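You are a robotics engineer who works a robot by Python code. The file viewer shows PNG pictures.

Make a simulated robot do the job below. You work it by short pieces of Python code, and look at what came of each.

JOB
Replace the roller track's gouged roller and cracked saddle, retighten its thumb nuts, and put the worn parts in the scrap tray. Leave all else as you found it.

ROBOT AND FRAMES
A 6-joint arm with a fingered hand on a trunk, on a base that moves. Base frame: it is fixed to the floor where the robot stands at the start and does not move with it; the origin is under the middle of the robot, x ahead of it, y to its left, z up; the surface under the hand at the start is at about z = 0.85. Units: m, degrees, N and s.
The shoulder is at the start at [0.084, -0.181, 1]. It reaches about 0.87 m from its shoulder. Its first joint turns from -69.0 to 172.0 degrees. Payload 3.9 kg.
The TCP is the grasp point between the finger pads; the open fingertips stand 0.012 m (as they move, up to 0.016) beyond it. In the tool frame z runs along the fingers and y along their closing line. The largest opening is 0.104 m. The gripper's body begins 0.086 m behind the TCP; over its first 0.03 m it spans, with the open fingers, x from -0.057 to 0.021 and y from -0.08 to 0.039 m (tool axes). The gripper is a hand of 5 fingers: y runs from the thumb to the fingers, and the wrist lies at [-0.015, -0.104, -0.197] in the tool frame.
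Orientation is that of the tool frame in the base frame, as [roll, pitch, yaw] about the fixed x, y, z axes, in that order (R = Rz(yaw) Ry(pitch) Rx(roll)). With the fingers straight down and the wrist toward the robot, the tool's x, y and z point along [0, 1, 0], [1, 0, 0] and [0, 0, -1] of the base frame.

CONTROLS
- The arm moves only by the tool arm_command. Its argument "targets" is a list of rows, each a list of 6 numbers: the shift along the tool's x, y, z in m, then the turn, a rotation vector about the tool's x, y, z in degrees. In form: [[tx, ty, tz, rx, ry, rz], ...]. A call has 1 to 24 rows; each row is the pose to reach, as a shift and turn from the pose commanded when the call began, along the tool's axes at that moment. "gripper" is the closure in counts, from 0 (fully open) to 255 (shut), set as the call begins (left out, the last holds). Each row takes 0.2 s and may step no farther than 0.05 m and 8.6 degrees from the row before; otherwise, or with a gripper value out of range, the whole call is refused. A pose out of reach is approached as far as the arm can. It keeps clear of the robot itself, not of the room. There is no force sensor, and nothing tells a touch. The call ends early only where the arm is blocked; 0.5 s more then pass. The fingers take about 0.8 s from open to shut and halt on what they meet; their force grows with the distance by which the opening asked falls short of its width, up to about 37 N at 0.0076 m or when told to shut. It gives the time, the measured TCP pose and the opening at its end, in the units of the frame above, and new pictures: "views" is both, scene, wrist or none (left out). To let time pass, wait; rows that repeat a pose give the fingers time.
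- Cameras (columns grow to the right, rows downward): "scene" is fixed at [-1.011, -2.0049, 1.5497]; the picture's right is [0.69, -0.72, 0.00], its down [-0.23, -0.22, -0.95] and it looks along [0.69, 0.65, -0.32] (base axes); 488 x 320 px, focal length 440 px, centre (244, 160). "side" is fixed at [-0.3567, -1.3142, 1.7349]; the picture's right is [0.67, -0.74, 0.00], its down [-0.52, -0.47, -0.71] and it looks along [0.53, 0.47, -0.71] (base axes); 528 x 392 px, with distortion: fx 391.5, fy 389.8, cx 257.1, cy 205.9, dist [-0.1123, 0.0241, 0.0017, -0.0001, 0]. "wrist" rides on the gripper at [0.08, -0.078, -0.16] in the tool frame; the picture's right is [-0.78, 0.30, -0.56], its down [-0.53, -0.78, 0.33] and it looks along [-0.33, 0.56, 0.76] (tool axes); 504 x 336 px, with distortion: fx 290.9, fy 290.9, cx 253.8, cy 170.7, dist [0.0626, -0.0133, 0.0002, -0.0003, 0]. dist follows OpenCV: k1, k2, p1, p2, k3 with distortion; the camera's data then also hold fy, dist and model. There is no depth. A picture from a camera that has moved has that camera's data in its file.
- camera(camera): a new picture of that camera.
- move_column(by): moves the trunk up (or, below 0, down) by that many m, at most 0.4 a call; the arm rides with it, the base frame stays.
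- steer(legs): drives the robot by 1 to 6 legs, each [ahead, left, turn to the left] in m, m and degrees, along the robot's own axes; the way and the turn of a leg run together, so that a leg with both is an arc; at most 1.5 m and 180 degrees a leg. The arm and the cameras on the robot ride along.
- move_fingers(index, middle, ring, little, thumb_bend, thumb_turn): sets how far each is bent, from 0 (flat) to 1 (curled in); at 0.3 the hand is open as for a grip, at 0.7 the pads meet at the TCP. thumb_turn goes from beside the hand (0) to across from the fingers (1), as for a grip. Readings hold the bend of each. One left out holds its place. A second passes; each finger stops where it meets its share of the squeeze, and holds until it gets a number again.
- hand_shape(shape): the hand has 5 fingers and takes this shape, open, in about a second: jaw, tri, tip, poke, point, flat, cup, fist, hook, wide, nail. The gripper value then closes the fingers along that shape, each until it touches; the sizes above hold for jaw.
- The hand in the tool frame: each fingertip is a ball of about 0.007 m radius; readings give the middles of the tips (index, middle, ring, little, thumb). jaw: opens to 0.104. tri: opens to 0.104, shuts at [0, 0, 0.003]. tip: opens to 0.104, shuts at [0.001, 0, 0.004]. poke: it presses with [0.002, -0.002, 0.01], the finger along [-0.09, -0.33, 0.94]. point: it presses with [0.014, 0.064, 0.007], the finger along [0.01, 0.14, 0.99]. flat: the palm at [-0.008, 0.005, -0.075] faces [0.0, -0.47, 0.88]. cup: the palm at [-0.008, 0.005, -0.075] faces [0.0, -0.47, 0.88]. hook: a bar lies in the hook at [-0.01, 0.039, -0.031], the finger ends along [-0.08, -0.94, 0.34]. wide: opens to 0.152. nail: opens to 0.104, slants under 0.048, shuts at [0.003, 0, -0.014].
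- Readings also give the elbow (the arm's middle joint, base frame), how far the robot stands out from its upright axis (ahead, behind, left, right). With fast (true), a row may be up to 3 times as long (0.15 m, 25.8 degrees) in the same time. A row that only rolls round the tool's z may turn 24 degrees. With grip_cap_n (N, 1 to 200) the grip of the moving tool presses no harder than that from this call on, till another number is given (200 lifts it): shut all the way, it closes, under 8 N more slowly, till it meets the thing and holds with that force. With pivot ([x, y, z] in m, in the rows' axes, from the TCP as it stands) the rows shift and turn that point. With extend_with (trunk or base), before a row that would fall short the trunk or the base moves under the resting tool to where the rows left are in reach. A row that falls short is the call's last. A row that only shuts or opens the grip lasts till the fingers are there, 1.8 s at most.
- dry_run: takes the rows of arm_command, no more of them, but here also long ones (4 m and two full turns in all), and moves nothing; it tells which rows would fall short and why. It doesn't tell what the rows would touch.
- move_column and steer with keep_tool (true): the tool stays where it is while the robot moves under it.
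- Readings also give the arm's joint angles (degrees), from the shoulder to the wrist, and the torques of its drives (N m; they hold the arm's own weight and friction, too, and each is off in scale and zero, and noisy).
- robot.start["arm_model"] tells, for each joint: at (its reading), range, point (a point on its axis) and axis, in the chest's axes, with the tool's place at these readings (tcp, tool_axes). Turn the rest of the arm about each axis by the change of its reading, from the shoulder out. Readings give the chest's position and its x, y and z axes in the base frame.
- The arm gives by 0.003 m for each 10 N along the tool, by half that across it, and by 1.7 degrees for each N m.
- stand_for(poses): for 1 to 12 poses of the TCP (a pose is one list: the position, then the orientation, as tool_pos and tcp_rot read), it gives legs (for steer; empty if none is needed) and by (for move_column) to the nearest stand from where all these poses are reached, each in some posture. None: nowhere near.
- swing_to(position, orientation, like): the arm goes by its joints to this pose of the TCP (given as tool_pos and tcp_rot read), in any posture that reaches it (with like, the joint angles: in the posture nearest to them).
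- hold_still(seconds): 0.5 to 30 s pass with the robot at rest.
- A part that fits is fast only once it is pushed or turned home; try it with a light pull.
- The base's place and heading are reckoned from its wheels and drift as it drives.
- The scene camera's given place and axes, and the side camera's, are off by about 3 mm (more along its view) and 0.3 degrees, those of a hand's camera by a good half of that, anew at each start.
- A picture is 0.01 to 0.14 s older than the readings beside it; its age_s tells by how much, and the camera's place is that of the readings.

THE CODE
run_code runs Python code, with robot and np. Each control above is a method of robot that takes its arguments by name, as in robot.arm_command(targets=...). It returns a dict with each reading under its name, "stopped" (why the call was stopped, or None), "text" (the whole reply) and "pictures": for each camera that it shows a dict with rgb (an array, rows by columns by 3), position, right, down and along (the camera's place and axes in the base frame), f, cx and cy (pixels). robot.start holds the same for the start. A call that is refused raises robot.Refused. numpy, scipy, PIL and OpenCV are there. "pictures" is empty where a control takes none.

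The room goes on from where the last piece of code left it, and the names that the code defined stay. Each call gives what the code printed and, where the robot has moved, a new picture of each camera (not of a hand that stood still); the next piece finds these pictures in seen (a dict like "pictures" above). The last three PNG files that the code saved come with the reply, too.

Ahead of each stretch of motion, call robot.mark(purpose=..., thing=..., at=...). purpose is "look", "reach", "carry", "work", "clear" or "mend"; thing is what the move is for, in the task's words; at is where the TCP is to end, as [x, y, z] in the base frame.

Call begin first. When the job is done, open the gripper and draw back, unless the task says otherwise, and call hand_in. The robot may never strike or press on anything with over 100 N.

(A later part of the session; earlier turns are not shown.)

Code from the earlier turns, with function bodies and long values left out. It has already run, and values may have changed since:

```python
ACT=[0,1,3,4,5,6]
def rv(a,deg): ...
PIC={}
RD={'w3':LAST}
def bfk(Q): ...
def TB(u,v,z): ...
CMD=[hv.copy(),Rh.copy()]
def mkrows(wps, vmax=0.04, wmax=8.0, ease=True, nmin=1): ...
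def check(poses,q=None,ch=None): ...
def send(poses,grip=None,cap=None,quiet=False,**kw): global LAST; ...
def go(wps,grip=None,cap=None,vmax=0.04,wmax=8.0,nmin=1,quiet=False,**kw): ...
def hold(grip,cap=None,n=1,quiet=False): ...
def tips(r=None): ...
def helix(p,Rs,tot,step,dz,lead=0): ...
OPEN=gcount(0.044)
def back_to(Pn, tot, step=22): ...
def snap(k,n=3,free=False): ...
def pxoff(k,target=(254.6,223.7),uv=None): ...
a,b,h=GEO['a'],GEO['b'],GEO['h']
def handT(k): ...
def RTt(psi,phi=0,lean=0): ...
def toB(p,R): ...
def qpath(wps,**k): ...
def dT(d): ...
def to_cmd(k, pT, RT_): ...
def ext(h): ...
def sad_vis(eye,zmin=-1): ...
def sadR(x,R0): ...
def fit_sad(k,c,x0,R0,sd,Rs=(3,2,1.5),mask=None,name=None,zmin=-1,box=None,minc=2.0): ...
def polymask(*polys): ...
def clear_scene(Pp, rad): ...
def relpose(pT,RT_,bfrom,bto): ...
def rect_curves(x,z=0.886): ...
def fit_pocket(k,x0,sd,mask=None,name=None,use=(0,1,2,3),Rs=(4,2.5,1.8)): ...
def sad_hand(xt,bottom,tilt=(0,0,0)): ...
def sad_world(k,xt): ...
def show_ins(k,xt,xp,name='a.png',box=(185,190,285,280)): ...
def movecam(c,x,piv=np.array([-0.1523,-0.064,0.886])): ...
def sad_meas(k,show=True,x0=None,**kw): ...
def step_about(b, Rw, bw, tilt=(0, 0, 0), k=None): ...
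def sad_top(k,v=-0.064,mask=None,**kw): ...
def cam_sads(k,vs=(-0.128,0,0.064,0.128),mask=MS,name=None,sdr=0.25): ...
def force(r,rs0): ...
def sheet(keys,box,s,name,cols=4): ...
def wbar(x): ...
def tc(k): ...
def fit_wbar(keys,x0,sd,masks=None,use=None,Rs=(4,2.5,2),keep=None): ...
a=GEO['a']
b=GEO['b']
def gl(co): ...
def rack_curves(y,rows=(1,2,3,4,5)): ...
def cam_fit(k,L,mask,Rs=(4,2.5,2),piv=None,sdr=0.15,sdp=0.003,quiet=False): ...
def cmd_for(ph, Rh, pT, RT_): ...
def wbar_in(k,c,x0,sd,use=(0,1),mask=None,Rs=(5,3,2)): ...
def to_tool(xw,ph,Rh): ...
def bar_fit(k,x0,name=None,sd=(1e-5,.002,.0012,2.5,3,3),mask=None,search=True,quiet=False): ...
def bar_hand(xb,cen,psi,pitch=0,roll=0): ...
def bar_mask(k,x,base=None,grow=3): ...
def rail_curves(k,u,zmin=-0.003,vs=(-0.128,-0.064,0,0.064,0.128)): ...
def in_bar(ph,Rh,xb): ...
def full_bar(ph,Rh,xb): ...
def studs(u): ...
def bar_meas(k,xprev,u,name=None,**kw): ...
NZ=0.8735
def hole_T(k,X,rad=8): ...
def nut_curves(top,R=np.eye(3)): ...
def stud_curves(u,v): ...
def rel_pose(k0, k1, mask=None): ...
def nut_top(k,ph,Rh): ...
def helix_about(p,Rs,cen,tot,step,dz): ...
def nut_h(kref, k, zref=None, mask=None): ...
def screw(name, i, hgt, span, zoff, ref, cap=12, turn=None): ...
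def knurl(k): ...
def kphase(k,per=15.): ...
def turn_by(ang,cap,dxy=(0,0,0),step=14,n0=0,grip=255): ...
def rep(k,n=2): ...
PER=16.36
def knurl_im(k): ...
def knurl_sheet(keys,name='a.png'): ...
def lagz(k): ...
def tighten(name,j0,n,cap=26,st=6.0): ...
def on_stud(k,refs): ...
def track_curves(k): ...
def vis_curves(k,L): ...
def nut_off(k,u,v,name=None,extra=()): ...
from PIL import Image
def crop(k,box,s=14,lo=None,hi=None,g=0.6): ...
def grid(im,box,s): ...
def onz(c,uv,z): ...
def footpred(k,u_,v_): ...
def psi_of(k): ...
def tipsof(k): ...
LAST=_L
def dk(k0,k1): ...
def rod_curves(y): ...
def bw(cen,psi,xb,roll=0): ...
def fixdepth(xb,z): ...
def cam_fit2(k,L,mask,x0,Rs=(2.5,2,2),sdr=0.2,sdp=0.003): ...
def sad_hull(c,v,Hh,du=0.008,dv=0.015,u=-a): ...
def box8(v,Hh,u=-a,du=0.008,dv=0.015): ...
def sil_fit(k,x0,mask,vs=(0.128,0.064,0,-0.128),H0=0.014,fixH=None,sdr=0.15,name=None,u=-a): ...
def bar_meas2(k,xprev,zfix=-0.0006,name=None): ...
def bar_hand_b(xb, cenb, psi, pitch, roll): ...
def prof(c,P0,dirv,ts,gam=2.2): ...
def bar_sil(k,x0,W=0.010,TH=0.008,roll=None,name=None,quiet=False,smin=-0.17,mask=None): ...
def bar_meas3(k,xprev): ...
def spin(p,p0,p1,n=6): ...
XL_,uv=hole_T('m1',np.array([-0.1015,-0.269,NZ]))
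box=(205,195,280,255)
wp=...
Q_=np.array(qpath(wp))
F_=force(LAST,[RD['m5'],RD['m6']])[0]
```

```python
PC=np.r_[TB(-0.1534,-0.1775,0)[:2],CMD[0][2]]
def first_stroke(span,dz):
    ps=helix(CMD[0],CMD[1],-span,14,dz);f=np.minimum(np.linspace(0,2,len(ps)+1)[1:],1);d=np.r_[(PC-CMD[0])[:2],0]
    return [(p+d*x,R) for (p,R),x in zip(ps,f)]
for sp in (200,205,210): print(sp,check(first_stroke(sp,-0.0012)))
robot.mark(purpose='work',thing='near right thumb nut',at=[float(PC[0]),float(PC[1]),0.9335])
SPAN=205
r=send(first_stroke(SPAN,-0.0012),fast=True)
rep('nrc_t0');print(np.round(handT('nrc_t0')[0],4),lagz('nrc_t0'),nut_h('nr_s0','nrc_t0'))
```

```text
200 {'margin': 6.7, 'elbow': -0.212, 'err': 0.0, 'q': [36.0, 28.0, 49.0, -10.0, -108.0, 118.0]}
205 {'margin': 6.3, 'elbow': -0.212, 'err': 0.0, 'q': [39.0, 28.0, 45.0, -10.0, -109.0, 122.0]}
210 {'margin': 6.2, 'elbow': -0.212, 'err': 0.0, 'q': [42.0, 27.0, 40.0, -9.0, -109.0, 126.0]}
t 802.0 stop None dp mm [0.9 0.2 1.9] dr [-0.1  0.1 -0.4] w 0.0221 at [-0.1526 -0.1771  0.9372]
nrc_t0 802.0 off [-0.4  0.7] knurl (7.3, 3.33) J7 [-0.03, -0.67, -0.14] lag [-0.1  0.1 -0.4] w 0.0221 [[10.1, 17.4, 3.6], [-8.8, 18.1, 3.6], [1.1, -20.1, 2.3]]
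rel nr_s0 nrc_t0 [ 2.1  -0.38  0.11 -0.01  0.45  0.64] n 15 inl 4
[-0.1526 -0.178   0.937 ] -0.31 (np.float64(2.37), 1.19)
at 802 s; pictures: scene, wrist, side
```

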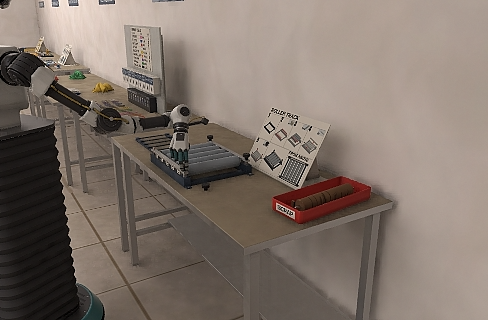

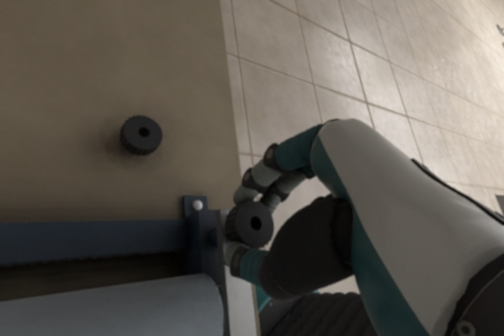

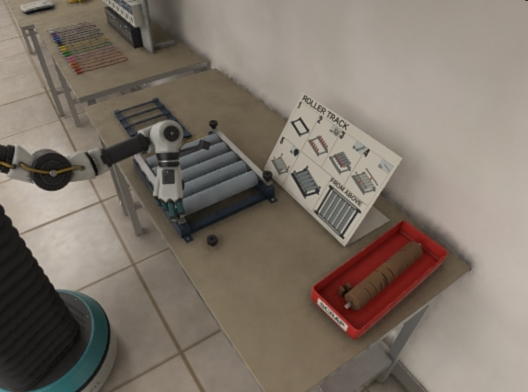

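```python
z=screw('nrc',1,0.0034,SPAN,0.0,'nrc_t0')
z=screw('nrc',2,0.0027,SPAN,0.0,'nrc_t0')
for k in ['nrc_t1','nrc_t2']: print(k,np.round(handT(k)[0],4),lagz(k))
```

```text
rel nrc_t0 nrc_t1 [-0.06  0.17  0.09 -0.11  0.02 -0.54] n 19 inl 16
1 811.3 start [ 0.4 -2.1] end [0.1 0.1] height (np.float64(-1.01), 0.05) J [6.14, -0.56, -0.26, -0.03] w 0.0212 [[8.9, 16.6, 3.7], [-8.1, 17.9, 4.0], [1.1, -21.5, 3.2]] dp [-1.7 -0.6 -0.6]
rel nrc_t0 nrc_t2 [ 0.81  0.76 -0.78 -0.05  0.14 -0.54] n 19 inl 16
2 820.4 start [ 0.6 -2.1] end [0.3 0.5] height (np.float64(-1.59), 0.15) J [6.27, -0.7, -0.17, 0.02] w 0.0241 [[8.9, 18.1, 4.0], [-8.1, 17.2, 4.0], [0.6, -20.8, 3.2]] dp [-1.2 -0.5  1. ]
nrc_t1 [-0.1535 -0.1785  0.9356] -0.14
nrc_t2 [-0.1544 -0.1787  0.9359] -0.16
at 820 s; pictures: scene, wrist, side
```

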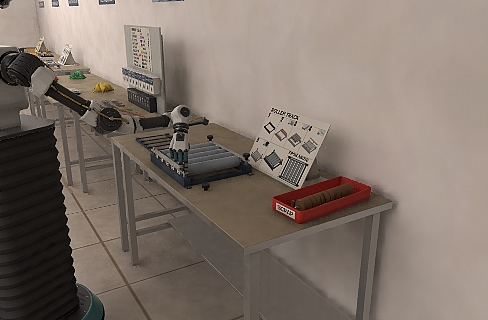

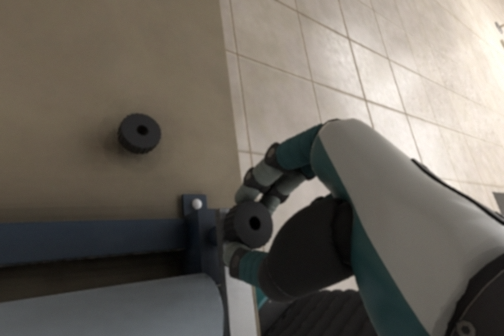

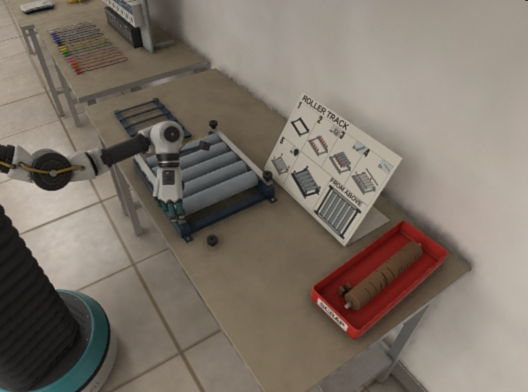

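```python
PC=PC+dT([0.0002,-0.0008,0])
z=screw('nrc',3,0.0020,SPAN,0.0,'nrc_t0')
z=screw('nrc',4,0.0013,SPAN,0.0,'nrc_t0')
for k in ['nrc_u3','nrc_t3','nrc_u4','nrc_t4']: print(k,np.round(handT(k)[0],4),lagz(k),kphase(k,PER))
```

```text
rel nrc_t0 nrc_t3 [-0.21 -0.4  -0.13 -0.    0.07 -0.53] n 19 inl 17
3 829.6 start [ 1.1 -0.8] end [0.5 1. ] height (np.float64(-2.41), 0.33) J [5.51, -0.9, 0.02, -0.06] w 0.0234 [[8.5, 19.5, 4.3], [-9.0, 18.1, 4.3], [0.1, -20.1, 3.7]] dp [-0.4  1.6  0.7]
rel nrc_t0 nrc_t4 [-0.43  0.26 -0.19  0.07  0.12 -0.08] n 19 inl 17
4 838.3 start [ 1.7 -2.2] end [0.2 0.1] height (np.float64(-3.18), 0.08) J [6.0, -0.95, -0.33, -0.01] w 0.0235 [[8.6, 17.9, 4.5], [-9.2, 16.2, 3.9], [1.4, -20.6, 2.3]] dp [-1.2  0.2 -1.4]
nrc_u3 [-0.1521 -0.1782  0.935 ] -0.24 (5.6, 3.2)
nrc_t3 [-0.1534 -0.1772  0.9342] -0.16 (-7.0, 3.09)
nrc_u4 [-0.1521 -0.1775  0.9344] -0.01 (1.6, 2.92)
nrc_t4 [-0.1538 -0.1786  0.9329] -0.16 (6.9, 3.76)
at 838 s; pictures: scene, wrist, side
```

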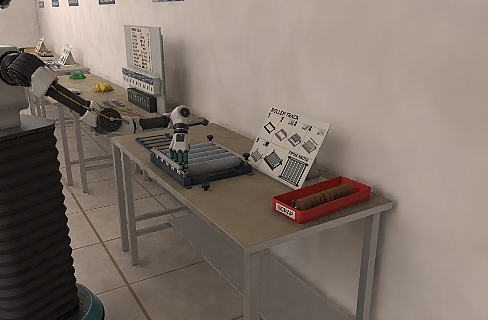

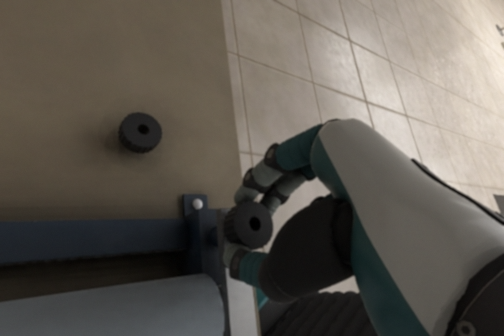

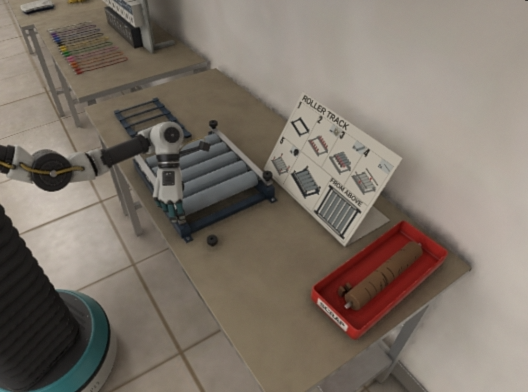

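```python
back_to(np.r_[PC[:2],h-0.004+0.0002],165);snap('nrc_u5',2,True);print(np.round(pxoff('nrc_u5'),1),LAST['joint torques'][4:],lagz('nrc_u5'),kphase('nrc_u5',PER),np.round(handT('nrc_u5')[0],4))
o_=pxoff('nrc_u5');dxy=CMD[1]@np.array([o_[0],o_[1],0])*1e-3*0.6;print(np.round(dxy*1e3,1))
tot=0;prev='nrc_u5'
for i,st in enumerate([66,25]):
    if i==0:
        p=CMD[0]+dxy;r=send([(p,CMD[1].copy())]+helix(p,CMD[1].copy(),-st,8.3,-st/360*0.00125),grip=255,cap=26,quiet=True)
    else: r=turn_by(-st,26,step=8.3)
    tot+=st;k='nrc_f%d'%i;rep(k);L_=lagz(k);print('  tot',tot,'psi',psi_of(k),'lag',L_,'slip',dk(prev,k));prev=k
    if L_>0.25 or LAST['joint torques'][-1]>0.16: break
```

```text
[-0.7 -0.1] [-0.46, 0.47, -0.01] -0.15 (5.1, 1.59) [-0.1527 -0.1779  0.9327]
[ 0.2 -0.4  0. ]
nrc_f0 845.2 off [-1.4 -0.1] knurl (1.2, 1.16) J7 [-1.33, 0.69, 0.08] lag [ 0.2 -0.  -0.2] w 0.0202 [[8.0, 16.5, 4.5], [-8.7, 17.1, 3.9], [0.4, -21.1, 3.2]]
  tot 66 psi -21.0 lag -0.19 slip -3.9
nrc_f1 846.6 off [-1.7  0.2] knurl (-1.0, 0.99) J7 [-0.95, 0.02, 0.1] lag [0.3 0.1 0. ] w 0.02 [[7.3, 16.7, 4.7], [-9.1, 17.7, 4.2], [-1.2, -20.1, 3.3]]
  tot 91 psi -46.0 lag 0.03 slip -2.2
at 847 s; pictures: scene, wrist, side
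```

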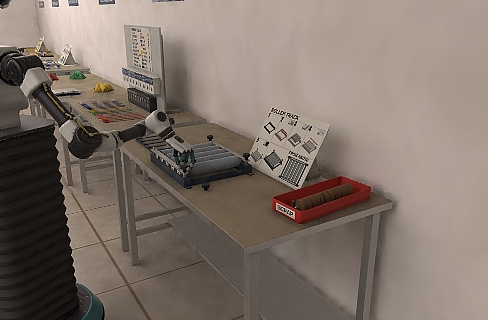

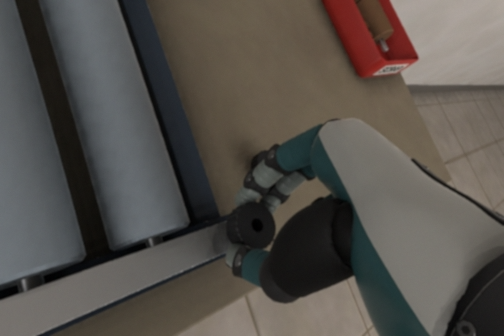

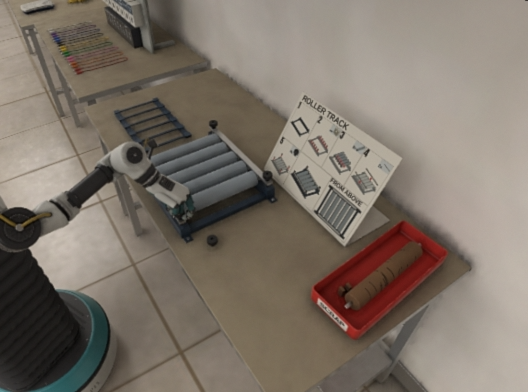

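```python
def finish(name,i0,steps,base_lag,base_j):
    global tot,prev
    for i,st in enumerate(steps,i0):
        o_=pxoff(prev);dxy=CMD[1]@np.array([np.clip(o_[0]+0.3,-1.5,1.5)*0.7e-3,0,0])
        r=turn_by(-st,26,dxy=dxy,step=8.3);tot+=st;k='%s_f%d'%(name,i);rep(k);L_=lagz(k);sl=dk(prev,k)
        J=LAST['joint torques'][-1];print('  tot',tot,'psi',psi_of(k),'lag',L_,'slip',sl);prev=k
        if L_-base_lag>0.8 or J-base_j>0.33 or tips()[2][0]>0.005: break
finish('nrc',2,[16,12,8],-0.18,-0.02)
```

```text
nrc_f2 847.6 off [-1.8  0.4] knurl (-3.9, 1.03) J7 [-1.26, -0.27, 0.11] lag [ 0.4 -0.1  0.2] w 0.02 [[9.4, 16.2, 3.7], [-9.1, 17.7, 4.2], [-1.2, -20.1, 3.3]]
  tot 107 psi -62.0 lag 0.16 slip -2.9
nrc_f3 848.6 off [-2.1  0.7] knurl (-4.9, 0.96) J7 [-0.86, -0.95, 0.06] lag [ 0.2 -0.3  0.2] w 0.0201 [[8.6, 17.3, 3.4], [-9.1, 17.7, 4.2], [-1.7, -20.0, 3.6]]
  tot 119 psi -74.0 lag 0.23 slip -1.0
nrc_f4 849.3 off [-1.5  0.8] knurl (-4.2, 1.77) J7 [-0.75, -1.12, 0.08] lag [ 0.3 -0.3  0.7] w 0.0201 [[8.6, 17.3, 3.4], [-9.1, 17.7, 4.2], [-0.6, -19.6, 3.6]]
  tot 127 psi -81.0 lag 0.67 slip 0.7
at 849 s; pictures: scene, wrist, side
```

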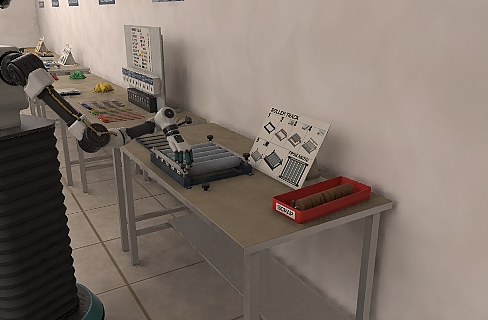

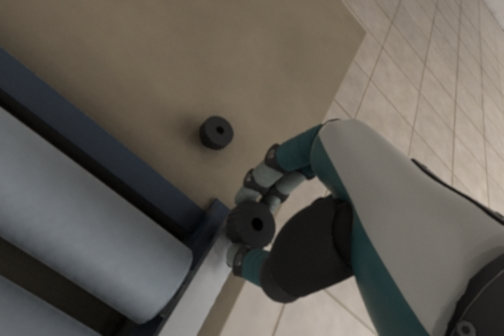

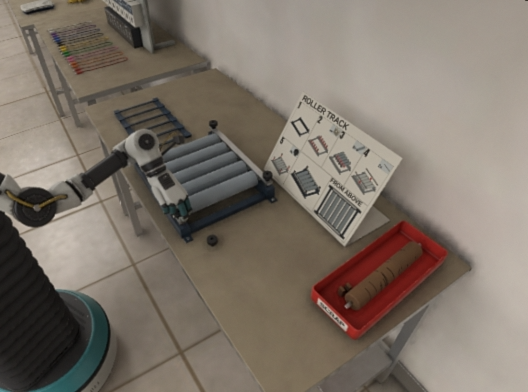

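```python
finish('nrc',5,[8],-0.18,-0.1)
def show(ks): Image.fromarray(np.hstack([grid(crop(k,(215,180,295,275),5),(215,180,295,275),5) for k in ks])).save('x1.png')
show(['nrc_f0','nrc_f5','flc_f3','fr_t7_6'])
```

```text
nrc_f5 850.0 off [-1.5  0.7] knurl (-6.2, 1.85) J7 [-1.07, -1.75, 0.04] lag [-0.2  0.1  0.6] w 0.0201 [[8.6, 17.3, 3.4], [-9.1, 17.7, 4.2], [-1.7, -20.1, 3.6]]
  tot 135 psi -89.0 lag 0.63 slip -2.0
at 850 s; pictures: scene, wrist, side, x1.png
```

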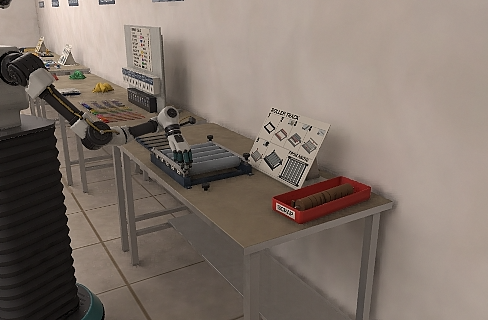

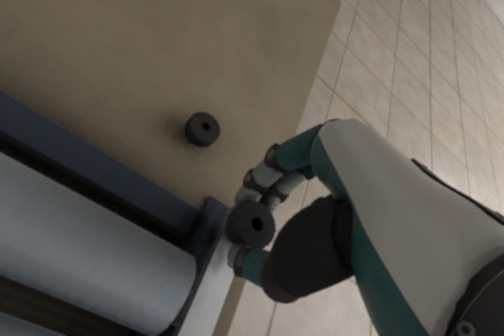

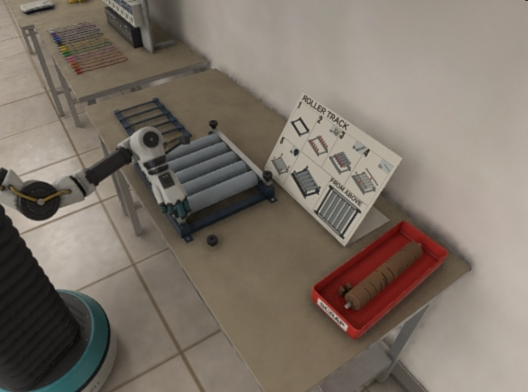

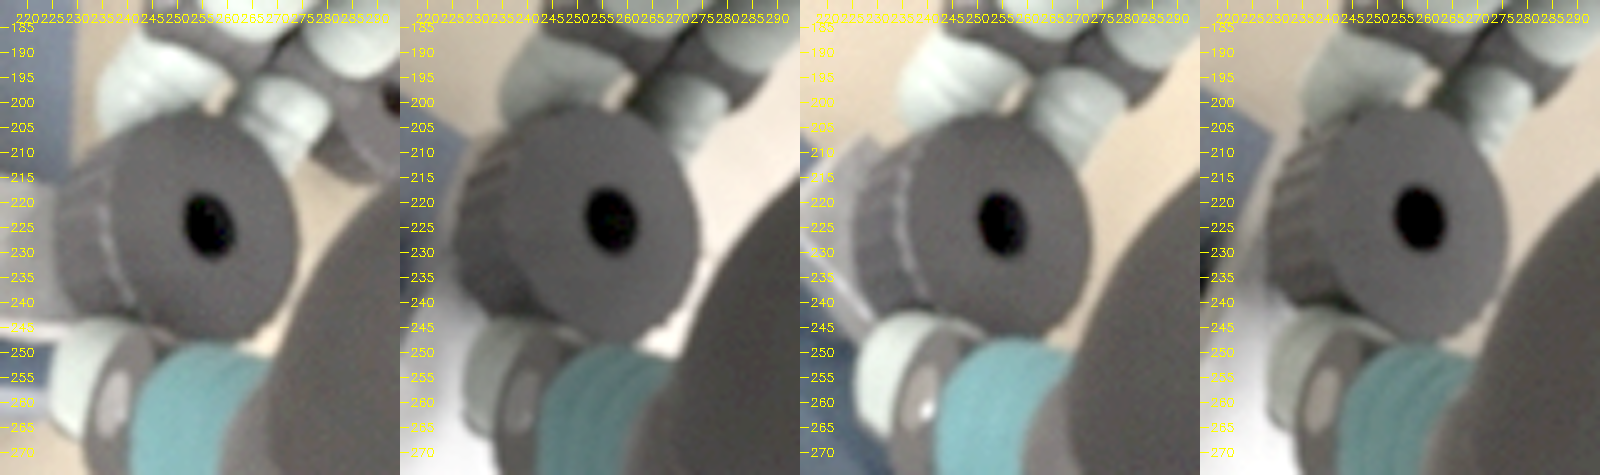

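```python
for i in (6,7):
    r=turn_by(-7,26,step=8.3);tot+=7;k='nrc_f%d'%i;rep(k,4);sl=dk(prev,k);print('  tot',tot,'psi',psi_of(k),'lag',lagz(k),'slip',sl);prev=k
    if sl<-3.5 or LAST['joint torques'][-1]>0.24 or tips()[2][0]>0.005: break
```

```text
nrc_f6 850.8 off [-1.3  0.7] knurl (6.1, 2.19) J7 [-1.02, -1.85, 0.08] lag [ 0.2 -0.2  0.6] w 0.0194 [[9.9, 15.9, 3.8], [-9.1, 17.7, 4.2], [-1.7, -20.1, 3.6]]
  tot 142 psi -97.0 lag 0.5 slip -4.1
at 851 s; pictures: scene, wrist, side
```

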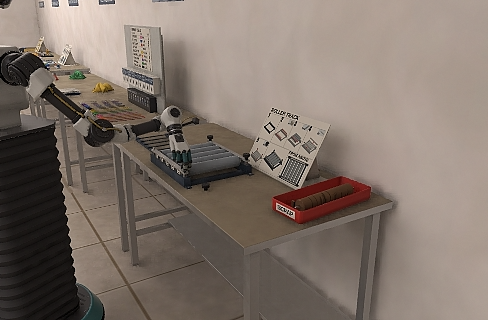

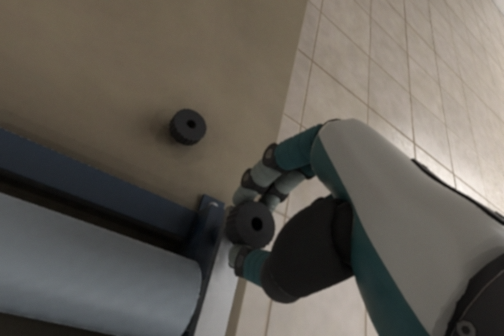

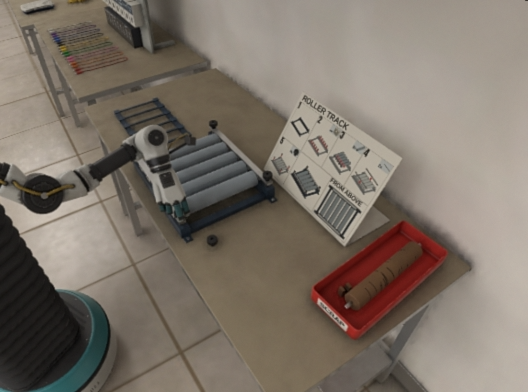

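```python
def kin(r):
    q=np.array(r['joint angles'],float);p,Rr,pts,axs=bfk(q[None]);return p[0],Rr[0],pts[0],axs[0]
def feats(r,j):
    p,R,pts,axs=kin(r);z=np.array([0,0,1.]);ds=[R[:,0],R[:,1],R[:,2]]
    for i in range(j,5): ds+=[axs[i+1],np.cross(axs[i],axs[i+1]),pts[i+1]-pts[i]]
    return np.r_[[axs[j]@np.cross(d,z) for d in ds],1]
free=[]
for k in RD:
    r=RD[k]
    if 'joint torques' in r and r['grip_width']>0.04 and not k.startswith(('g','r')) and r['grip_width']<0.049: free.append(r)
free=list({id(r):r for r in free}.values());print(len(free))
GC=[];SDJ=[]
for j in range(6):
    Fm=np.array([feats(r,j) for r in free]);y_=np.array([np.array(r['joint torques'])[ACT][j] for r in free]);w_=np.ones(len(y_))
    for it in range(5):
        c_=np.linalg.solve((Fm*w_[:,None]).T@Fm+1e-5*np.eye(Fm.shape[1]),(Fm*w_[:,None]).T@y_);e_=y_-Fm@c_;s_=1.48*np.median(np.abs(e_));w_=1/(1+(e_/(2.5*s_))**2)
    GC.append(c_);SDJ.append(s_)
SDJ=np.array(SDJ);print(np.round(SDJ,3))
def wrench(r):
    p,R,pts,axs=kin(r);dt=np.array(r['joint torques'])[ACT]-[feats(r,j)@GC[j] for j in range(6)]
    pc_=p+R[:,2]*0.005;Jm=np.c_[np.cross(axs,pc_-pts)@R,axs@R]
    A_=np.r_[Jm/SDJ[:,None],np.c_[np.zeros((2,3)),np.eye(3)[:2]/0.04]];w=np.linalg.lstsq(A_,np.r_[dt/SDJ,0,0],rcond=None)[0]
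    return w,np.sqrt(np.diag(np.linalg.inv(A_.T@A_)))
for k in ['fr_t4','fr_t5a','fr_t5c']+['fr_t6_%d'%i for i in (3,5,6,7,8)]+['fr_t7_%d'%i for i in range(7)]+['flc_t3','flc_t5a','flc_t5']+['flc_f%d'%i for i in range(4)]+['flc_g0','flc_g1','nrc_t3','nrc_t4']+['nrc_f%d'%i for i in range(7)]+['fl_m','fr_m','nr_m']:
    w,s=wrench(RD[k]);print(k,psi_of(k),'F',np.round(w[:3],1),'M',np.round(w[3:],2))
print(np.round(s,2))
```

```text
71
[0.348 0.533 0.231 0.082 0.092 0.05 ]
fr_t4 -120.0 F [-3.  -0.9  0.4] M [-0.    0.    0.07]
fr_t5a -65.0 F [-5.7 -1.4 -1.1] M [-0.   -0.    0.07]
fr_t5c -120.0 F [-4.7  1.6 -0.2] M [-0.   -0.    0.05]
fr_t6_3 -32.0 F [-1.4 -0.9 -1. ] M [ 0.  -0.   0.1]
fr_t6_5 -81.0 F [-2.1 -1.2  0.8] M [0.   0.01 0.1 ]
fr_t6_6 -105.0 F [-4.4 -1.2 -0. ] M [0.   0.   0.15]
fr_t6_7 -112.0 F [-4.7 -1.5 -0.9] M [-0.01 -0.    0.2 ]
fr_t6_8 -119.0 F [-4.6 -2.2  0.8] M [ 0.01 -0.01  0.21]
fr_t7_0 -45.0 F [-0.3 -1.4 -0.8] M [ 0.01 -0.   -0.01]
fr_t7_1 -53.0 F [-1.8  1.4 -0.6] M [ 0.   -0.   -0.02]
fr_t7_2 -61.0 F [-2.5 -0.4  0.1] M [0.   0.01 0.23]
fr_t7_3 -69.0 F [-3.5  0.2 -1.8] M [-0.   -0.01  0.34]
fr_t7_4 -77.0 F [-3.6 -1.2 -2.9] M [0.  0.  0.4]
fr_t7_5 -83.0 F [-4.9 -1.1 -2.9] M [-0.   -0.01  0.49]
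fr_t7_6 -89.0 F [-4.6 -0.7 -1.2] M [-0.   -0.    0.58]
flc_t3 -72.0 F [-5.6 -0.6  0.4] M [0.   0.   0.06]
flc_t5a 18.0 F [-0.3 -4.  -2.3] M [ 0.   -0.01  0.09]
flc_t5 -72.0 F [-4.8 -0.  -1.3] M [ 0.   -0.    0.07]
flc_f0 60.0 F [-0.2 -1.1 -2.9] M [ 0.01 -0.    0.05]
flc_f1 35.0 F [-0.2 -4.9 -2.2] M [-0.01 -0.01  0.31]
flc_f2 28.0 F [-0.8 -2.2 -1.3] M [-0.   -0.01  0.34]
flc_f3 20.0 F [-2.9 -3.2 -1. ] M [-0.   -0.01  0.51]
flc_g0 55.0 F [-5.  -1.9 -0.5] M [-0.   -0.01  0.17]
flc_g1 48.0 F [-3.1 -1.2 -2.7] M [-0.01 -0.    0.4 ]
nrc_t3 -120.0 F [ 0.2 -2.   0.9] M [-0.   -0.   -0.08]
nrc_t4 -120.0 F [-1.3 -3.  -1.6] M [-0.   -0.    0.04]
nrc_f0 -21.0 F [ 1.   1.2 -0.4] M [ 0. -0. -0.]
nrc_f1 -46.0 F [-0.1 -3.7 -2.1] M [0.01 0.   0.12]
nrc_f2 -62.0 F [-1.2 -1.3 -0.9] M [-0.   -0.    0.18]
nrc_f3 -74.0 F [-3.9 -3.  -0.7] M [0.01 0.   0.25]
nrc_f4 -81.0 F [-4.4 -2.4  0.6] M [-0.    0.    0.31]
nrc_f5 -89.0 F [-6.7 -0.7 -0.8] M [-0.   -0.    0.34]
nrc_f6 -97.0 F [-6.9 -0.4 -1. ] M [-0.   -0.    0.38]
fl_m -20.0 F [ 1.5 -1.6 -0.9] M [-0.   -0.   -0.06]
fr_m -68.0 F [-1.5 -2.4 -1.2] M [ 0.    0.01 -0.02]
nr_m -63.0 F [-0.1  1.7 -1.6] M [-0.    0.   -0.11]
[0.44 0.63 0.58 0.04 0.04 0.06]
at 851 s; pictures: none, as the robot has not moved
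```

```python
for i in (7,8):
    r=turn_by(-7,26,step=8.3);tot+=7;k='nrc_f%d'%i;rep(k,4);sl=dk(prev,k);w,_=wrench(LAST);print('  tot',tot,'psi',psi_of(k),'slip',sl,'F',np.round(w[:3],1),'Mz',round(w[5],2));prev=k
    if w[5]>0.46 or tips()[2][0]>0.005: break
```

```text
nrc_f7 851.5 off [-1.2  0.7] knurl (5.7, 2.49) J7 [-0.82, -1.5, 0.19] lag [0.4 0.  1.1] w 0.0194 [[9.9, 15.9, 3.8], [-7.9, 18.2, 4.3], [-1.7, -20.5, 1.9]]
  tot 149 psi -103.0 slip -0.4 F [-5.3 -1.4 -0.7] Mz 0.46
at 852 s; pictures: scene, wrist, side
```

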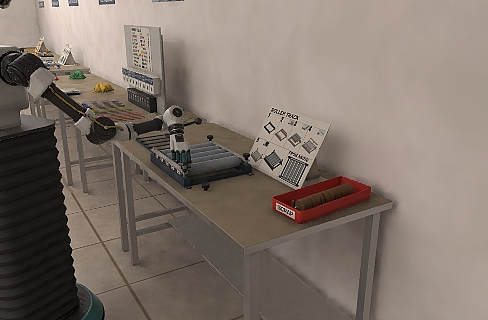

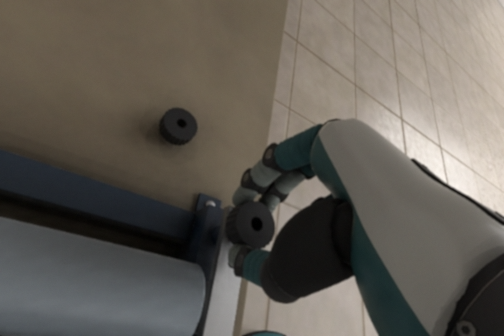

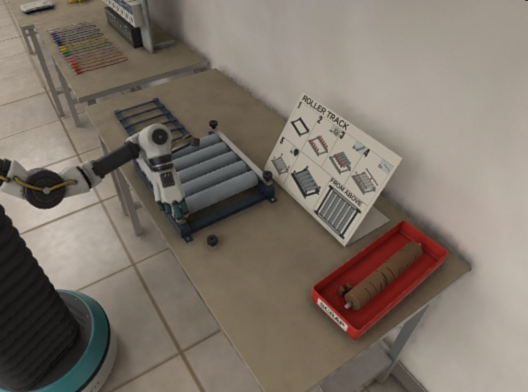

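```python
r=turn_by(-5,26,step=8.3);tot+=5;k='nrc_f8';rep(k,4);sl=dk(prev,k);w,_=wrench(LAST);print('  tot',tot,'psi',psi_of(k),'slip',sl,'F',np.round(w[:3],1),'Mz',round(w[5],2));prev=k
robot.mark(purpose='clear',thing='near right thumb nut',at=[float(PC[0]),float(PC[1]),0.968])
hold(OPEN,quiet=True);snap('nrc_o',3);print(kphase('nrc_o',PER),nut_h('nrc_t0','nrc_o'))
nNL=np.array([*XL_,0.8695]);psn=-35
wp=[(np.r_[CMD[0][:2],0.966],CMD[1]),toB([-0.125,-0.235,0.966],RTt(-65)),toB(nNL+[0,0,0.06],RTt(psn)),toB(nNL+[0,0,0.0255],RTt(psn))]
Q_=np.array(qpath(wp));print(check(mkrows(wp)),'max J2',Q_[:,1].max().round(),len(Q_))
```

```text
nrc_f8 852.4 off [-1.1  0.8] knurl (3.9, 2.78) J7 [-0.7, -1.77, 0.19] lag [0.5 0.  1.1] w 0.0192 [[9.9, 15.9, 3.8], [-7.9, 18.2, 4.3], [-2.0, -19.3, 2.8]]
  tot 154 psi -108.0 slip -1.8 F [-6.5 -1.2 -0.8] Mz 0.5
rel nrc_t0 nrc_o [-1.26 -0.01 -0.46  0.02 -0.13 -0.05] n 18 inl 2
(2.0, 3.03) (np.float64(-2.92), 1.51)
{'margin': 4.3, 'elbow': -0.222, 'err': 0.0, 'q': [13.0, 44.0, 61.0, 15.0, -56.0, 52.0]} max J2 48.0 12
at 854 s; pictures: scene, wrist, side
```

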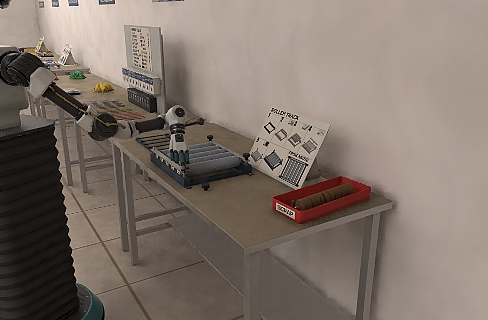

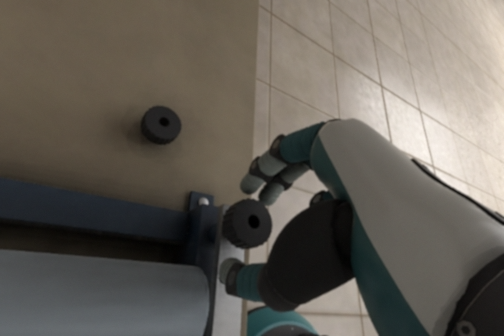

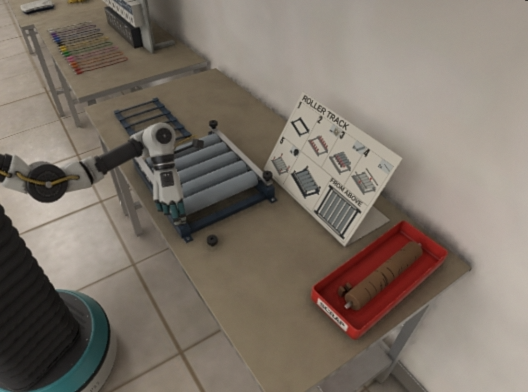

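```python
psn=-22
wp=[(np.r_[CMD[0][:2],0.962],rv([0,0,1],4)@CMD[1]),toB([-0.125,-0.235,0.962],RTt(-62)),toB(nNL+[0,0,0.06],RTt(psn-6)),toB(nNL+[0,0,0.0255],RTt(psn))]
Q_=np.array(qpath(wp));print(check(mkrows(wp)),'max J2',Q_[:,1].max().round(),len(Q_))
robot.mark(purpose='reach',thing='near left thumb nut',at=[float(x) for x in TB(*nNL)])
r=go(wp,cap=12)
snap('m9',3);X_,uv=hole_T('m9',np.array([*XL_,NZ]));print(X_,uv,np.round(handT('m9')[0],4))
pc,Rc=to_cmd('m9',[*X_,NZ-0.004],RTt(psn));print(np.round((pc-CMD[0])*1e3,1))
r=go([(pc+[0,0,0.018],Rc),(pc,Rc)],vmax=0.012)
snap('m10',3);print(np.round(pxoff('m10'),1),np.round(handT('m10')[0],4),hole_T('m10',np.array([*X_,NZ])))
```

```text
{'margin': 5.1, 'elbow': -0.221, 'err': 0.0, 'q': [10.0, 48.0, 63.0, 26.0, -50.0, 37.0]} max J2 50.0 13
t 857.5 stop None dp mm [ 1.8 -0.4 -2.5] dr [ 0.3  0.1 -0.2] w 0.0446 at [-0.0993 -0.2687  0.8925]
[-0.1019 -0.2685] [236.1988 232.6849] [-0.0997 -0.2685  0.8929]
[ -2.1   0.7 -23.4]
t 858.5 stop None dp mm [ 0.   0.6 -3.4] dr [ 0.4 -0.2  0.1] w 0.0446 at [-0.1035 -0.2681  0.8682]
[-0.1  1.1] [-0.1027 -0.2688  0.8686] (array([-0.1023, -0.2688]), array([255.2489, 222.2894]))
at 859 s; pictures: scene, wrist, side
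```

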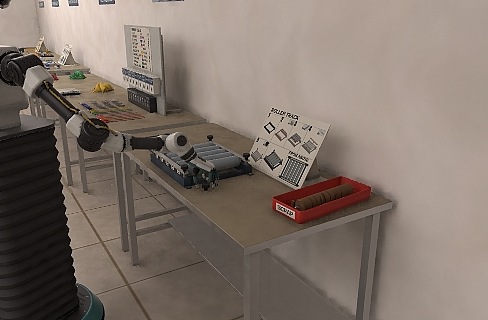

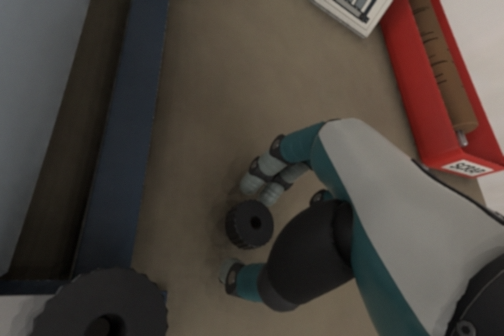

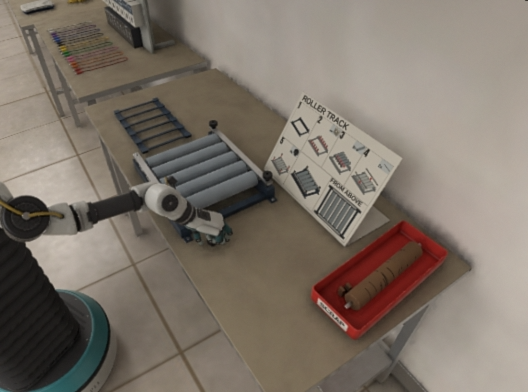

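```python
r=hold(255,12);snap('m11',3);print(np.round(pxoff('m11'),1),np.round(tips()*1e3,1).tolist())
robot.mark(purpose='carry',thing='near left thumb nut',at=[float(x) for x in TB(-a,b,0.9375)])
wp=[(CMD[0]+[0,0,0.035],CMD[1]),toB([-0.102,-0.255,0.962],RTt(-22)),toB([-0.11,-0.10,0.968],RTt(5)),toB([-0.145,0.15,0.966],RTt(85)),toB([-a,b,0.962],RTt(105)),toB([-a,b,0.953],RTt(110))]
Q_=np.array(qpath(wp));print(check(mkrows(wp)),'max J2',Q_[:,1].max().round(),'max step',np.abs(np.diff(Q_,axis=0)).max().round(),len(Q_))
assert Q_[:,1].max()<78 and abs(pxoff('m11')).max()<2.5
r=go(wp)
snap('m12',4);print(np.round(pxoff('m12'),1),np.round(handT('m12')[0],4))
refs=[k for k in ['w8','w9','w14','e4','e5','e6'] if k in PIC and k in RD];print([(k,np.round(handT(k)[0],4)) for k in refs])
D=on_stud('m12',refs);footpred('m12',-a,b)
d=nut_off('m12',-a,b,name='x1.png')
Image.fromarray(np.hstack([grid(crop(k,box,8),box,8) for k in ['m12','m6','n3']])).save('x2.png')
```

```text
t 860.3 stop None dp mm [-0.5  0.8 -3.4] dr [ 0.4 -0.2  0.1] w 0.0233 at [-0.104  -0.2681  0.8682]
[ 0.  -0.4] [[9.5, 18.6, 3.9], [-8.7, 17.2, 3.6], [0.1, -22.4, 3.0]]
{'margin': 14.4, 'elbow': -0.171, 'err': 0.0, 'q': [47.0, 13.0, 54.0, 47.0, -101.0, -84.0]} max J2 55.0 max step 8.0 21
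t 865.0 stop None dp mm [3.3 0.4 3.3] dr [0.6 0.3 0. ] w 0.0235 at [-0.1492  0.1792  0.9563]
[ 0.  -0.1] [-0.1489  0.1788  0.9562]
[('w8', array([-0.1547,  0.1785,  0.9333])), ('w9', array([-0.1541,  0.178 ,  0.9338])), ('w14', array([-0.1525,  0.178 ,  0.9353])), ('e4', array([-0.152 ,  0.1775,  0.9369])), ('e5', array([-0.1527,  0.1779,  0.9377])), ('e6', array([-0.1521,  0.1774,  0.9388]))]
rel w8 m12 [-1.54  0.71 -0.06  0.03  0.01  0.07] n 13 inl 1
   w8 [ 3.15  1.14 22.92]
rel w9 m12 [-0.59 -1.37 -1.79  0.    0.05 -0.03] n 23 inl 1
   w9 [ 3.06 -0.92 20.63]
rel w14 m12 [-0.31  0.36 -0.73  0.68 -0.03  0.01] n 13 inl 1
   w14 [ 3.32  0.8  20.24]
rel e4 m12 [-0.55  1.26  0.41  0.03 -0.02  0.01] n 14 inl 2
   e4 [ 3.39  2.4  19.7 ]
rel e5 m12 [-1.5   0.79  4.3   0.07  0.03 -0.01] n 15 inl 1
   e5 [ 2.83  2.   22.87]
rel e6 m12 [ 0.03  0.47  0.29  0.01 -0.03 -0.02] n 11 inl 1
   e6 [ 4.24  2.12 17.68]
m12 [-0.1489  0.1788  0.9562] hole [254.6 223.8] foot if centred [219.9 236.6]
cam [-1.36  2.28  0.07] [ 0.05 -0.06  0.04] sd [0.34 0.69 1.4 ] [0.12 0.11 0.11] 39
m12 [ 2.08  3.01 22.81]
at 865 s; pictures: scene, wrist, side, x1.png, x2.png
```

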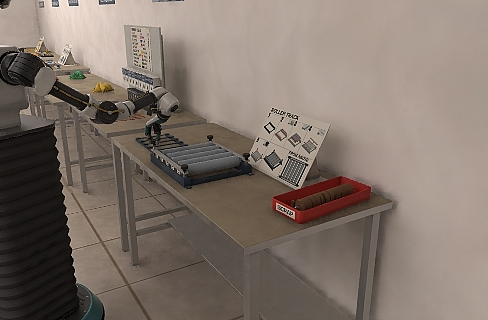

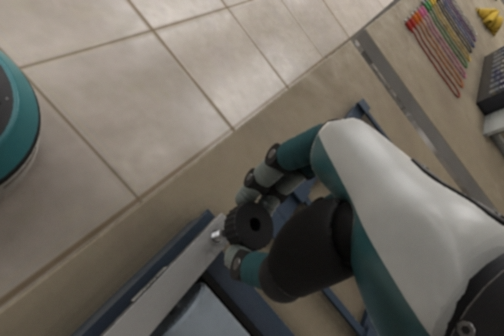

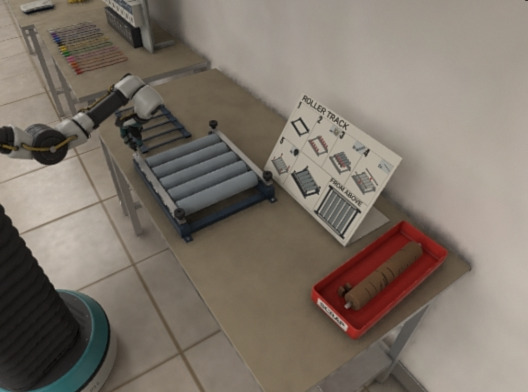

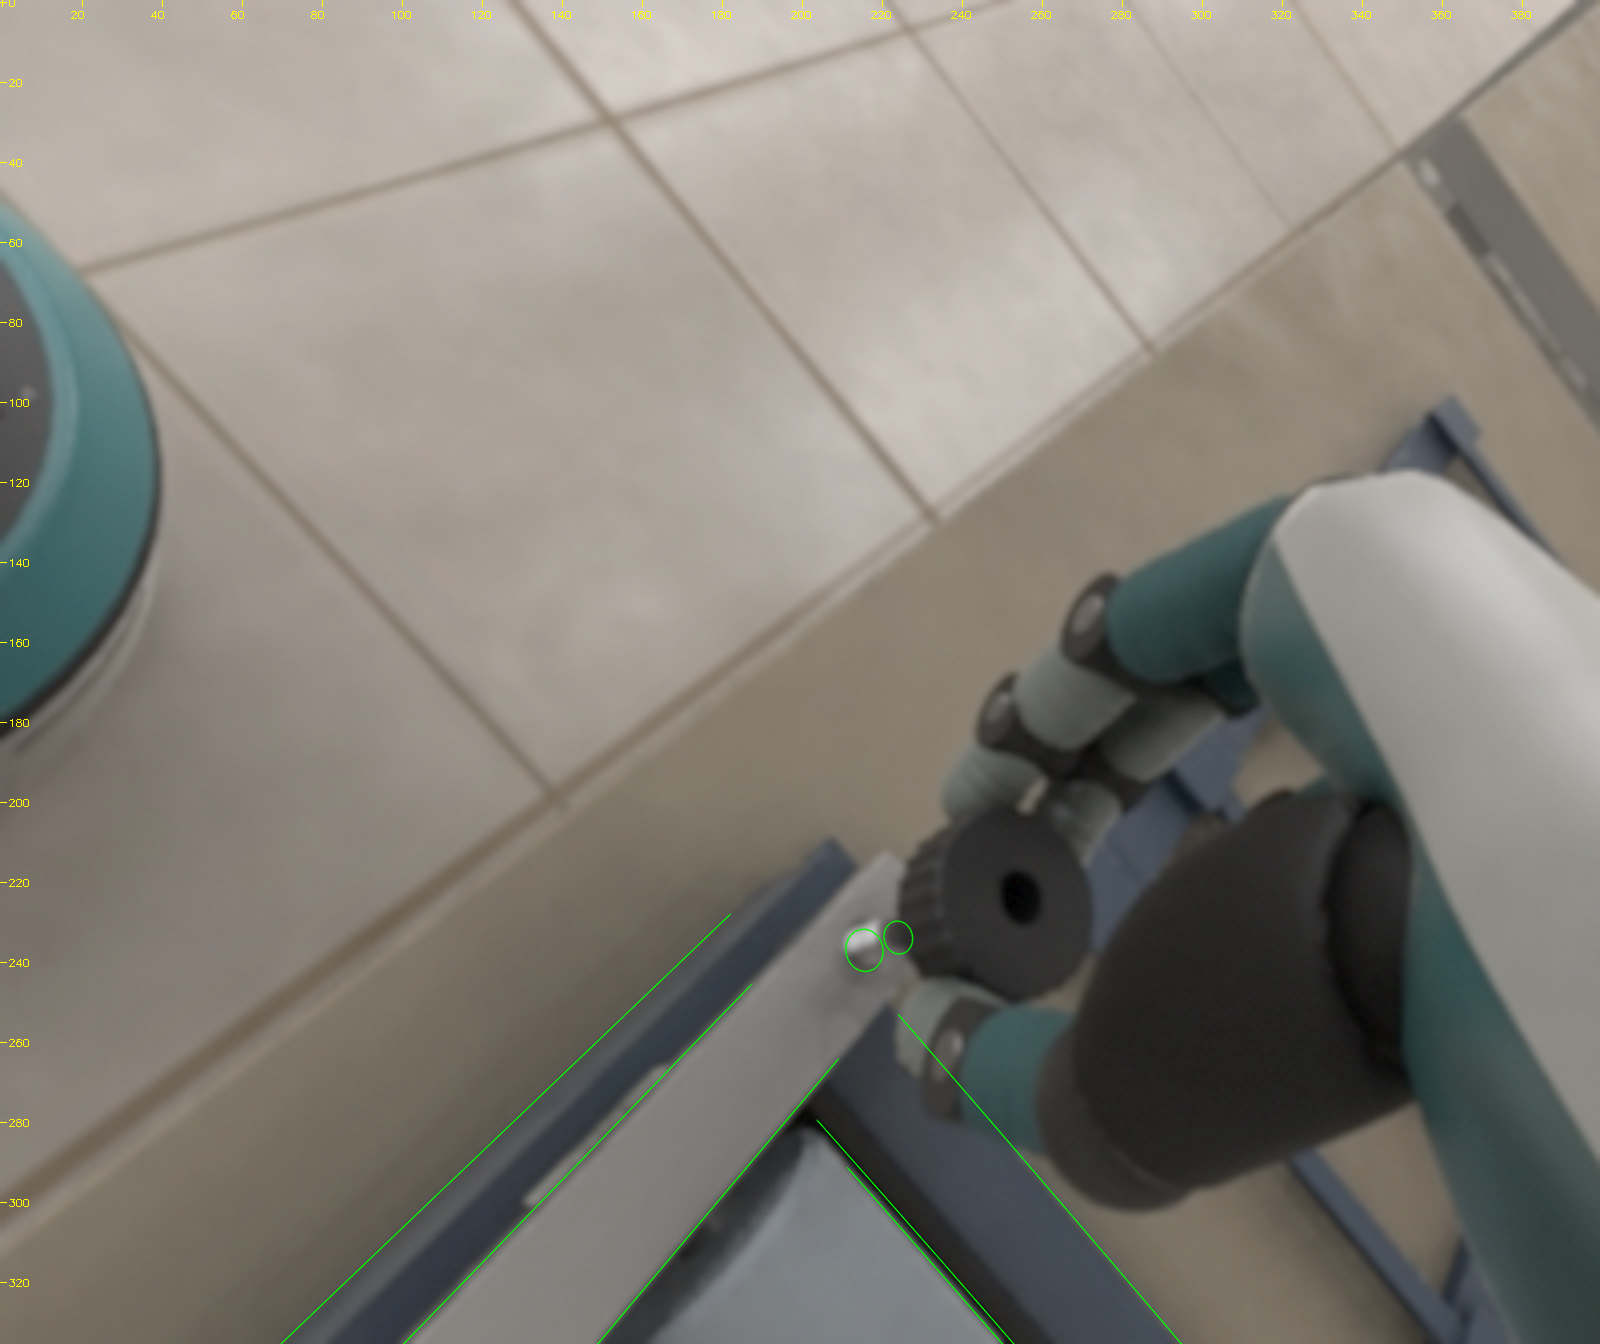

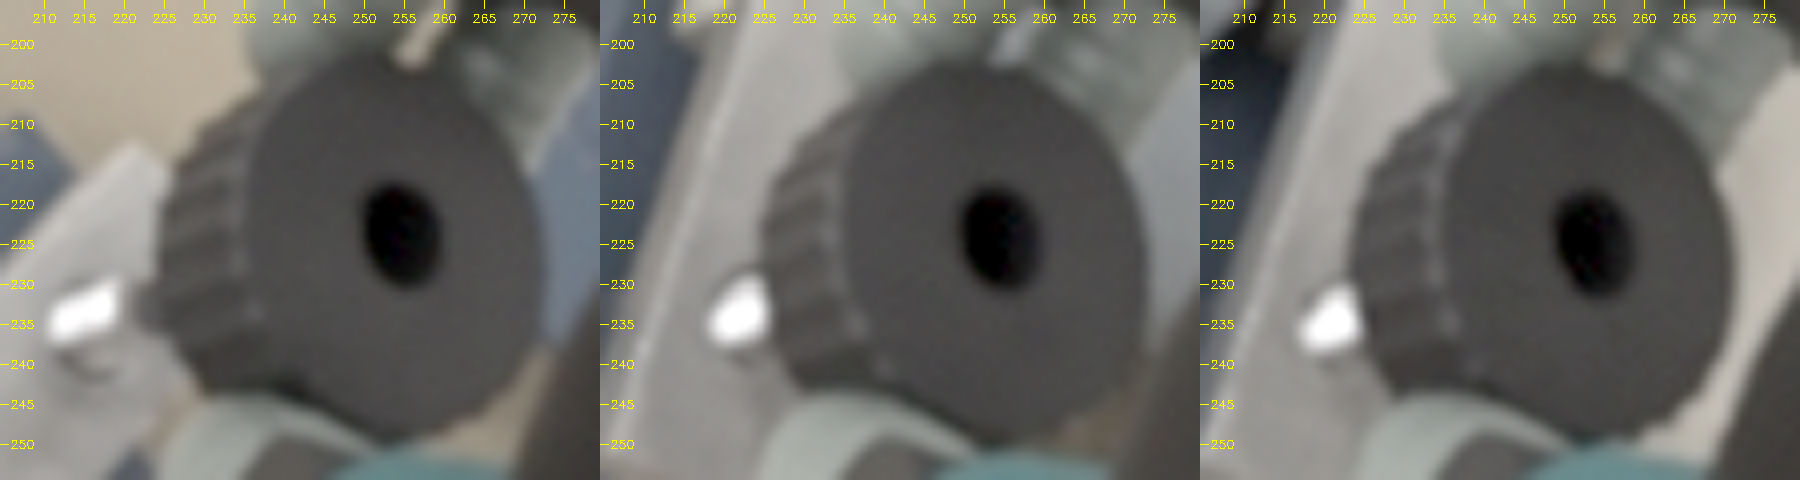

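```python
r=go([(CMD[0]+dT([-0.0033,-0.0014,-0.0062]),CMD[1])],nmin=2)
snap('m13',4);print(np.round(pxoff('m13'),1),np.round(handT('m13')[0],4))
D=on_stud('m13',['w14','e4','e5','e6']);footpred('m13',-a,b)
Image.fromarray(np.hstack([grid(crop(k,box,8),box,8) for k in ['m12','m13','n12']])).save('x2.png')
```

```text
t 866.1 stop None dp mm [3.2 0.5 1.8] dr [0.7 0.2 0. ] w 0.0235 at [-0.1527  0.1779  0.9486]
[-0.  -0.1] [-0.1524  0.1772  0.9484]
rel w14 m13 [-1.55  0.02  3.48  0.05 -0.02  0.39] n 11 inl 4
   w14 [-1.45 -1.07 16.63]
rel e4 m13 [-0.64  1.27  0.07  0.04  0.03 -0.  ] n 15 inl 2
   e4 [-0.22  0.84 11.54]
rel e5 m13 [-0.72  0.32  0.25  0.7  -0.01 -0.05] n 16 inl 3
   e5 [ 0.07 -0.08 11.  ]
rel e6 m13 [-0.87  1.85 -0.08  0.05 -0.01  0.03] n 15 inl 0
   e6 [-0.2   1.93  9.49]
m13 [-0.1524  0.1772  0.9484] hole [254.6 223.8] foot if centred [224.7 234.8]
at 866 s; pictures: scene, wrist, side, x2.png
```

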